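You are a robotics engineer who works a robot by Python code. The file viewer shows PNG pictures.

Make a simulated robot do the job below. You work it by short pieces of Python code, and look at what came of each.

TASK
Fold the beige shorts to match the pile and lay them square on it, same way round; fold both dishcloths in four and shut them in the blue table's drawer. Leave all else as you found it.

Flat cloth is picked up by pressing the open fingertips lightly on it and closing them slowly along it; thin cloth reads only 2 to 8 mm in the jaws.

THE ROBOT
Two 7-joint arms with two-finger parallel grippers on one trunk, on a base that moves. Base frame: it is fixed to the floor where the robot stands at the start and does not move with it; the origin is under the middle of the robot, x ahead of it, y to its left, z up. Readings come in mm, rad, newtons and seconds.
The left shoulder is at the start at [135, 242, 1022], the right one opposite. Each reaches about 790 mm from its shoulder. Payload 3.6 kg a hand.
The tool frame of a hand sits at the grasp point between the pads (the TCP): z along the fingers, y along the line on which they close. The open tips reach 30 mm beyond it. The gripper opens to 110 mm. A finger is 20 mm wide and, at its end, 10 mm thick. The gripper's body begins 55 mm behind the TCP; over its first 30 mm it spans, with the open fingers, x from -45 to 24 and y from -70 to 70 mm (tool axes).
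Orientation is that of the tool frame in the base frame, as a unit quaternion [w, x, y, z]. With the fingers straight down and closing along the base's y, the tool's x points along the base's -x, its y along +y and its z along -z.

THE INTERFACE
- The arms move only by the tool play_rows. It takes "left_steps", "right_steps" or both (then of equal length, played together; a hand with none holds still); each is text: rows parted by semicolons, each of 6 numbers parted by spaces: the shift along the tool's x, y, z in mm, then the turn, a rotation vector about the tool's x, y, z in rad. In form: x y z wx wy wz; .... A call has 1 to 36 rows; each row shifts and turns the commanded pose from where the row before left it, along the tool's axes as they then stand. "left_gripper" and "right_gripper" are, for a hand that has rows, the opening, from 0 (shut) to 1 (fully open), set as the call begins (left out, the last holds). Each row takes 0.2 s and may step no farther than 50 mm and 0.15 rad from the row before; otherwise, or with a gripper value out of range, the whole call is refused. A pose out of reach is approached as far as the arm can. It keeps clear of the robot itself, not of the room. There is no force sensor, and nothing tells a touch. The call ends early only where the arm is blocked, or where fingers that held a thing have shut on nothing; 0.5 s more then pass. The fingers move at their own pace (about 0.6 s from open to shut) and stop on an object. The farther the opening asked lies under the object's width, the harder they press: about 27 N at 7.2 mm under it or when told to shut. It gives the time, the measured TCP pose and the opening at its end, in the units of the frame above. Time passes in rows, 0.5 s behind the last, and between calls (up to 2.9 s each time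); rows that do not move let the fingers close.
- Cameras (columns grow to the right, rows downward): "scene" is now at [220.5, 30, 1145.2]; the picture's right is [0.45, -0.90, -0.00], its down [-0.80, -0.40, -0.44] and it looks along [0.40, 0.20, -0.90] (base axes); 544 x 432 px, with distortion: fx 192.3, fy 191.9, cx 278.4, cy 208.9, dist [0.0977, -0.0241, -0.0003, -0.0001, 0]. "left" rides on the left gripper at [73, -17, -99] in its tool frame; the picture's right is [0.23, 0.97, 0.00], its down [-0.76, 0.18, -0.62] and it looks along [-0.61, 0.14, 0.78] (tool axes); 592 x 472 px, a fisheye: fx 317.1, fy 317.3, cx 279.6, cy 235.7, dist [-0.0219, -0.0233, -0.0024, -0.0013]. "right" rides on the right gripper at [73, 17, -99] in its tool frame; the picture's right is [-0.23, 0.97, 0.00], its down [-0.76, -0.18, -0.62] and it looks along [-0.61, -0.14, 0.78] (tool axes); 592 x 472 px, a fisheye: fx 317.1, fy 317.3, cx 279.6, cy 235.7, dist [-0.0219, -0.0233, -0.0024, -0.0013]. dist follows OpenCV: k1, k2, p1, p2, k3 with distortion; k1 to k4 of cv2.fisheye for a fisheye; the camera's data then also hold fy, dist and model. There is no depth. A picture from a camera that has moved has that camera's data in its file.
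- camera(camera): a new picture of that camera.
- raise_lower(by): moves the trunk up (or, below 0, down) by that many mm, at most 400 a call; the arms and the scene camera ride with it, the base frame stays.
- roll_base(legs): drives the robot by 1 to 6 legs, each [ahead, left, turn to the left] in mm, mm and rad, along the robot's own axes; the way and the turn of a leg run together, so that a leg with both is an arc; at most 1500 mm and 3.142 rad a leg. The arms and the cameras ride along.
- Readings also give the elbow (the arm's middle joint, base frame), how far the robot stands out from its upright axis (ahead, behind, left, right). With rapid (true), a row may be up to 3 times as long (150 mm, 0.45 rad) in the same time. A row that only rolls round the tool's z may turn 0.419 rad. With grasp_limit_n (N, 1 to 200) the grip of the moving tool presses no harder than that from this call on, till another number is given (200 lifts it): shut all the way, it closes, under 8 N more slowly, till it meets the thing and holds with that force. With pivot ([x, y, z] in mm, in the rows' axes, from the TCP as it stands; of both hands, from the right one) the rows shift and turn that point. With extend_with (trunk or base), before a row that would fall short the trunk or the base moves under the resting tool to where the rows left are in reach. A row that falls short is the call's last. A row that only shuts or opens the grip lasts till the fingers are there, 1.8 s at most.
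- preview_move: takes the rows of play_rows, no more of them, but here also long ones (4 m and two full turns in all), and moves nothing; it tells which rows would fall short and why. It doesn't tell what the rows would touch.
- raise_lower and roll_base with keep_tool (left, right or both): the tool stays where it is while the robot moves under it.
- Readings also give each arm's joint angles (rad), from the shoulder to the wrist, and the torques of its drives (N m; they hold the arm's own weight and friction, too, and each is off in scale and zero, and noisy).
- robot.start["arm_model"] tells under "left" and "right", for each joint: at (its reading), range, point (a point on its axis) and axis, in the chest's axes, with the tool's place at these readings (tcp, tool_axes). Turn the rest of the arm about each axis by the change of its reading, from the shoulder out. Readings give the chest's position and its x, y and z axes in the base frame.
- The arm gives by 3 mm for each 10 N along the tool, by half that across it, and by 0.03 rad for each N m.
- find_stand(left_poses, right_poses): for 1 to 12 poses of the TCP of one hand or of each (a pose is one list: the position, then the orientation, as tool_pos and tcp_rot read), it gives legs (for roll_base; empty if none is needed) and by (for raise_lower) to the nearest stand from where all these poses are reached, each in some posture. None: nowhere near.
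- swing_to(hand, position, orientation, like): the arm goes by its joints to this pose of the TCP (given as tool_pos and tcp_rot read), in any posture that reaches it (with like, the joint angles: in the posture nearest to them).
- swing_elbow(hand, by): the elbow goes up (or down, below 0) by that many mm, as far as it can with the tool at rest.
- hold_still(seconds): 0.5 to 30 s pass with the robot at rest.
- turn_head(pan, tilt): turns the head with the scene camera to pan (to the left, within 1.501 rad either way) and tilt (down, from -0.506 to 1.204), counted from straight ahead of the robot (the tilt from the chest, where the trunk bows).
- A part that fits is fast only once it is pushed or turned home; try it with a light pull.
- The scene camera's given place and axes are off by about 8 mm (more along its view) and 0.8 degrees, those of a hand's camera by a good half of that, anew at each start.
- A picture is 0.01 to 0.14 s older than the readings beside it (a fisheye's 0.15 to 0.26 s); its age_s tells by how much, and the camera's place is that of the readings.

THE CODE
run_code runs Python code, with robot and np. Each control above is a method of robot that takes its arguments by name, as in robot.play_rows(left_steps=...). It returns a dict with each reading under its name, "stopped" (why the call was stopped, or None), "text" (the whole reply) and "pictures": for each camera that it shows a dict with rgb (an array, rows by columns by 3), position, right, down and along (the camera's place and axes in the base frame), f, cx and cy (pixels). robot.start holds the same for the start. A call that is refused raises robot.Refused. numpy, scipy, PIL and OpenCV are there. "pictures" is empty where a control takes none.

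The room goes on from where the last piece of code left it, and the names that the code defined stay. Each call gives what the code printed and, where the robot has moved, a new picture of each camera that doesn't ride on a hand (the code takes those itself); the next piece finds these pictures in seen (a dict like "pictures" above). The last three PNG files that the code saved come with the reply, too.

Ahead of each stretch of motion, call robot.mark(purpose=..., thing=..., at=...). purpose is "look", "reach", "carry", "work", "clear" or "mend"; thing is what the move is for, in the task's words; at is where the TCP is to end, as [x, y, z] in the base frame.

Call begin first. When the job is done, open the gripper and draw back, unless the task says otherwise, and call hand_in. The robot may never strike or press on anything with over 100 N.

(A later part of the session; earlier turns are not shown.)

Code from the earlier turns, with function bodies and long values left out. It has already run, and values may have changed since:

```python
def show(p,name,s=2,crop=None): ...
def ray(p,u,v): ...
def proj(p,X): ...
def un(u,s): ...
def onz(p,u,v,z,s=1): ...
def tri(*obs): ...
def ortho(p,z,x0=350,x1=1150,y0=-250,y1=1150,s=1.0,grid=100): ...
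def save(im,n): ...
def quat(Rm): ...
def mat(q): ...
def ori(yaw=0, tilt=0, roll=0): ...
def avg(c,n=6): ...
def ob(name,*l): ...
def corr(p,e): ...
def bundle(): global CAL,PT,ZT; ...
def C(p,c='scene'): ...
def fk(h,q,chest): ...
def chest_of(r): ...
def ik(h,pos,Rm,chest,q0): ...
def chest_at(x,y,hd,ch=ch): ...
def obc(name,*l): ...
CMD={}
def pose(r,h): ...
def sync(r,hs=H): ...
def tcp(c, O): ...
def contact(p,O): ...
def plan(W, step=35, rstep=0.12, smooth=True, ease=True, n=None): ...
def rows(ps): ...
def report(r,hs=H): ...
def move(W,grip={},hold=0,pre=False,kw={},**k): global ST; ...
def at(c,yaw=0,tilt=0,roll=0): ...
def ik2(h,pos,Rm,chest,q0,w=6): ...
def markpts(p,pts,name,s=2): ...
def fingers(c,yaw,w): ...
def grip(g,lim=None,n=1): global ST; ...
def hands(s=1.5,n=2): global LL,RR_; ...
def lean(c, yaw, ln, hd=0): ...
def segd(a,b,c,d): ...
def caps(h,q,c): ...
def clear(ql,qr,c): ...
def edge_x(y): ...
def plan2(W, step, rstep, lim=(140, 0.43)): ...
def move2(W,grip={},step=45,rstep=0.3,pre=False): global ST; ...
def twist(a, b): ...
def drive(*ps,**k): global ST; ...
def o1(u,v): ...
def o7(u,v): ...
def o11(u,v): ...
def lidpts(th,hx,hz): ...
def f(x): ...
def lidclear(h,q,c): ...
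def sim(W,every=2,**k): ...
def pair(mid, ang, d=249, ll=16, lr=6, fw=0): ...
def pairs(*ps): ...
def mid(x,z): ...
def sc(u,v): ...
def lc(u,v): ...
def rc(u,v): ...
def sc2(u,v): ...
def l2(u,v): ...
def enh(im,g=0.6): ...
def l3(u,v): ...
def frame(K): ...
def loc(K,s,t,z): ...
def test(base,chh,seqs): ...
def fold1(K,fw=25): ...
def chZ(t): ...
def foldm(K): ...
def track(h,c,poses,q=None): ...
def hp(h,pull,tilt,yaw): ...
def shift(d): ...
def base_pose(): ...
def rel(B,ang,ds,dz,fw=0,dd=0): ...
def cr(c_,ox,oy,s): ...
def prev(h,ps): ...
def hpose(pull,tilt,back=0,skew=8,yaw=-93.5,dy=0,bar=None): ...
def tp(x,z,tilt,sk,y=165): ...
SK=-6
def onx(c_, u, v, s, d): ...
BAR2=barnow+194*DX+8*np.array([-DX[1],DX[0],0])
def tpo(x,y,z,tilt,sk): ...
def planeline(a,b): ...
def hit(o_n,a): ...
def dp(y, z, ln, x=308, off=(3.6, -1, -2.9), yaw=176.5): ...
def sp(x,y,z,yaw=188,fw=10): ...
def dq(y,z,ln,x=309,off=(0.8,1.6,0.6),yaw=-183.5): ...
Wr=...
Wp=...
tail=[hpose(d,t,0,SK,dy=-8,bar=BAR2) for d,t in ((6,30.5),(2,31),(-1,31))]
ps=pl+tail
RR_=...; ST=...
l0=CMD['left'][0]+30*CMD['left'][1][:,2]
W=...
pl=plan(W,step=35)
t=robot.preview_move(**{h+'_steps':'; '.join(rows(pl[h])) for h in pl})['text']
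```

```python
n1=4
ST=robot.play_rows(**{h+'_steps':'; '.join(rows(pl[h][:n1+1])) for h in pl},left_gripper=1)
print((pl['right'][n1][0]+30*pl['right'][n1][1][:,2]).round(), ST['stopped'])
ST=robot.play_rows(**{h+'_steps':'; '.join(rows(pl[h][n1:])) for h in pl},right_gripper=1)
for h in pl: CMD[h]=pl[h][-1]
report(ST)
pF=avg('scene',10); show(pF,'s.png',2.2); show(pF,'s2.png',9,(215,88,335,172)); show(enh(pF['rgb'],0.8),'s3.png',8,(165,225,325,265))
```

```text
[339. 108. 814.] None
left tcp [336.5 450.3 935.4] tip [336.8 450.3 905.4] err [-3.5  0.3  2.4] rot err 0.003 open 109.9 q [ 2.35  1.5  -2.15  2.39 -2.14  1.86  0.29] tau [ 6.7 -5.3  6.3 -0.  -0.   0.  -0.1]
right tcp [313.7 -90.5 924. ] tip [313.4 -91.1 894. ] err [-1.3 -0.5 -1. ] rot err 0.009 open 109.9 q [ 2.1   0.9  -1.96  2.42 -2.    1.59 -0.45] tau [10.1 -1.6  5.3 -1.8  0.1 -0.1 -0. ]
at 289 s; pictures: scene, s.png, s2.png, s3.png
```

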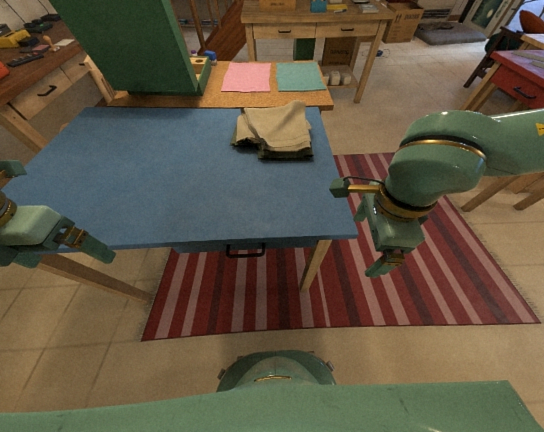

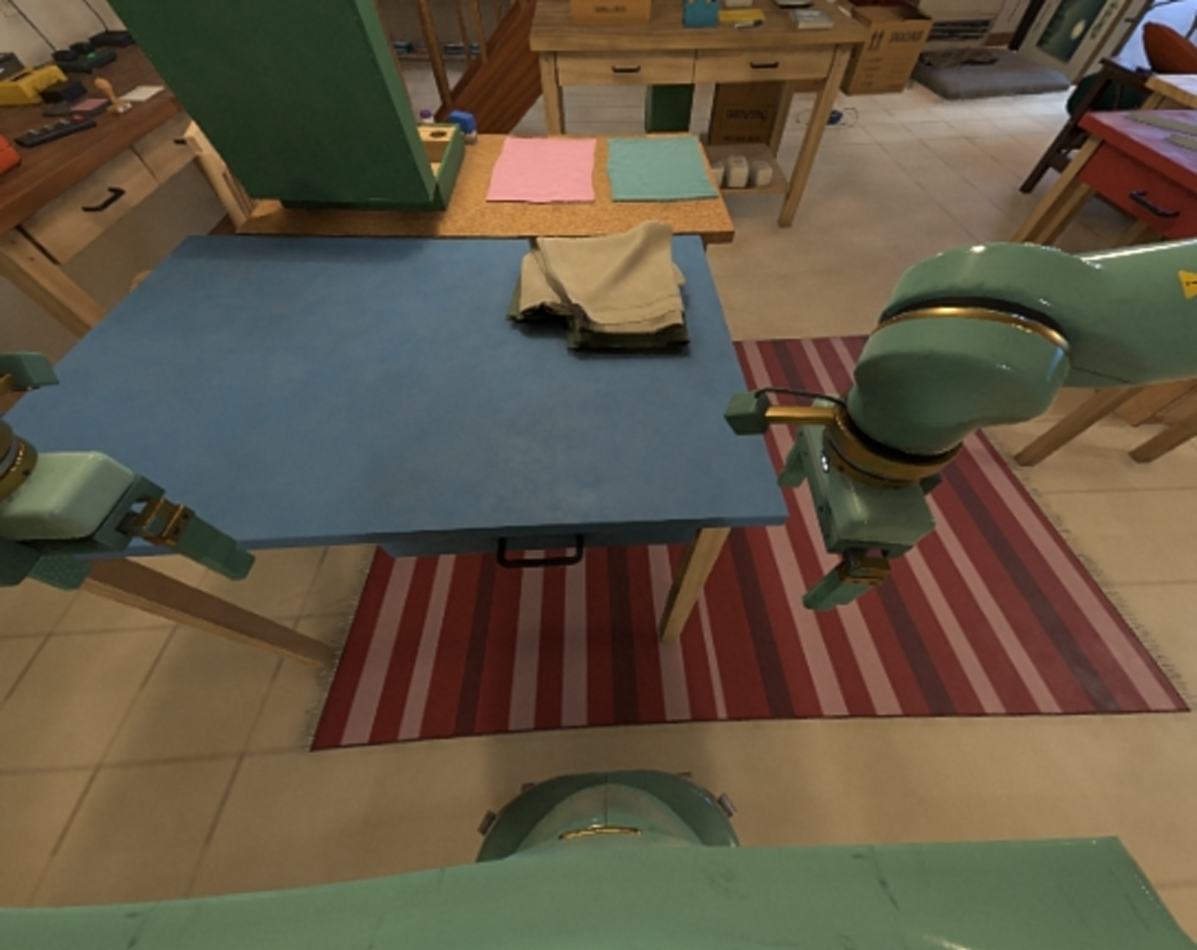

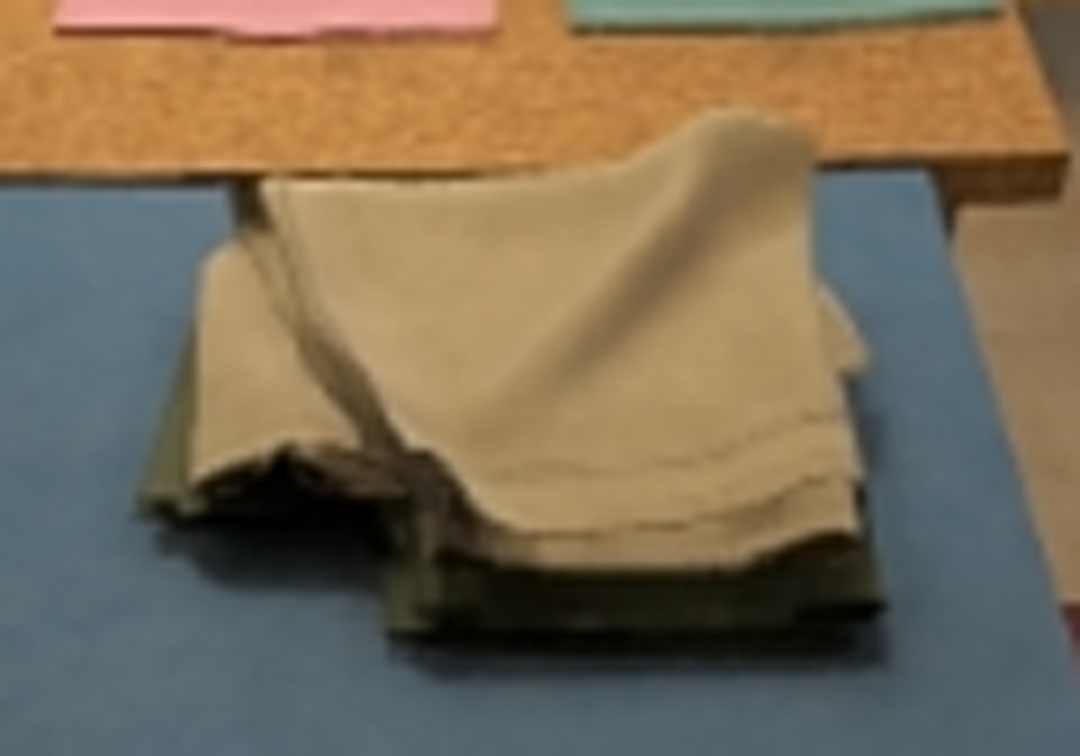

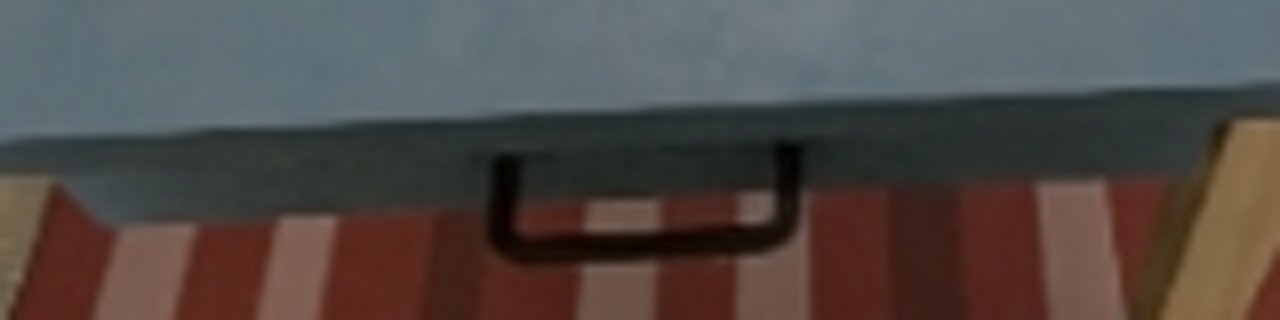

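Request:
hand_in()

```text
Handed in.
```

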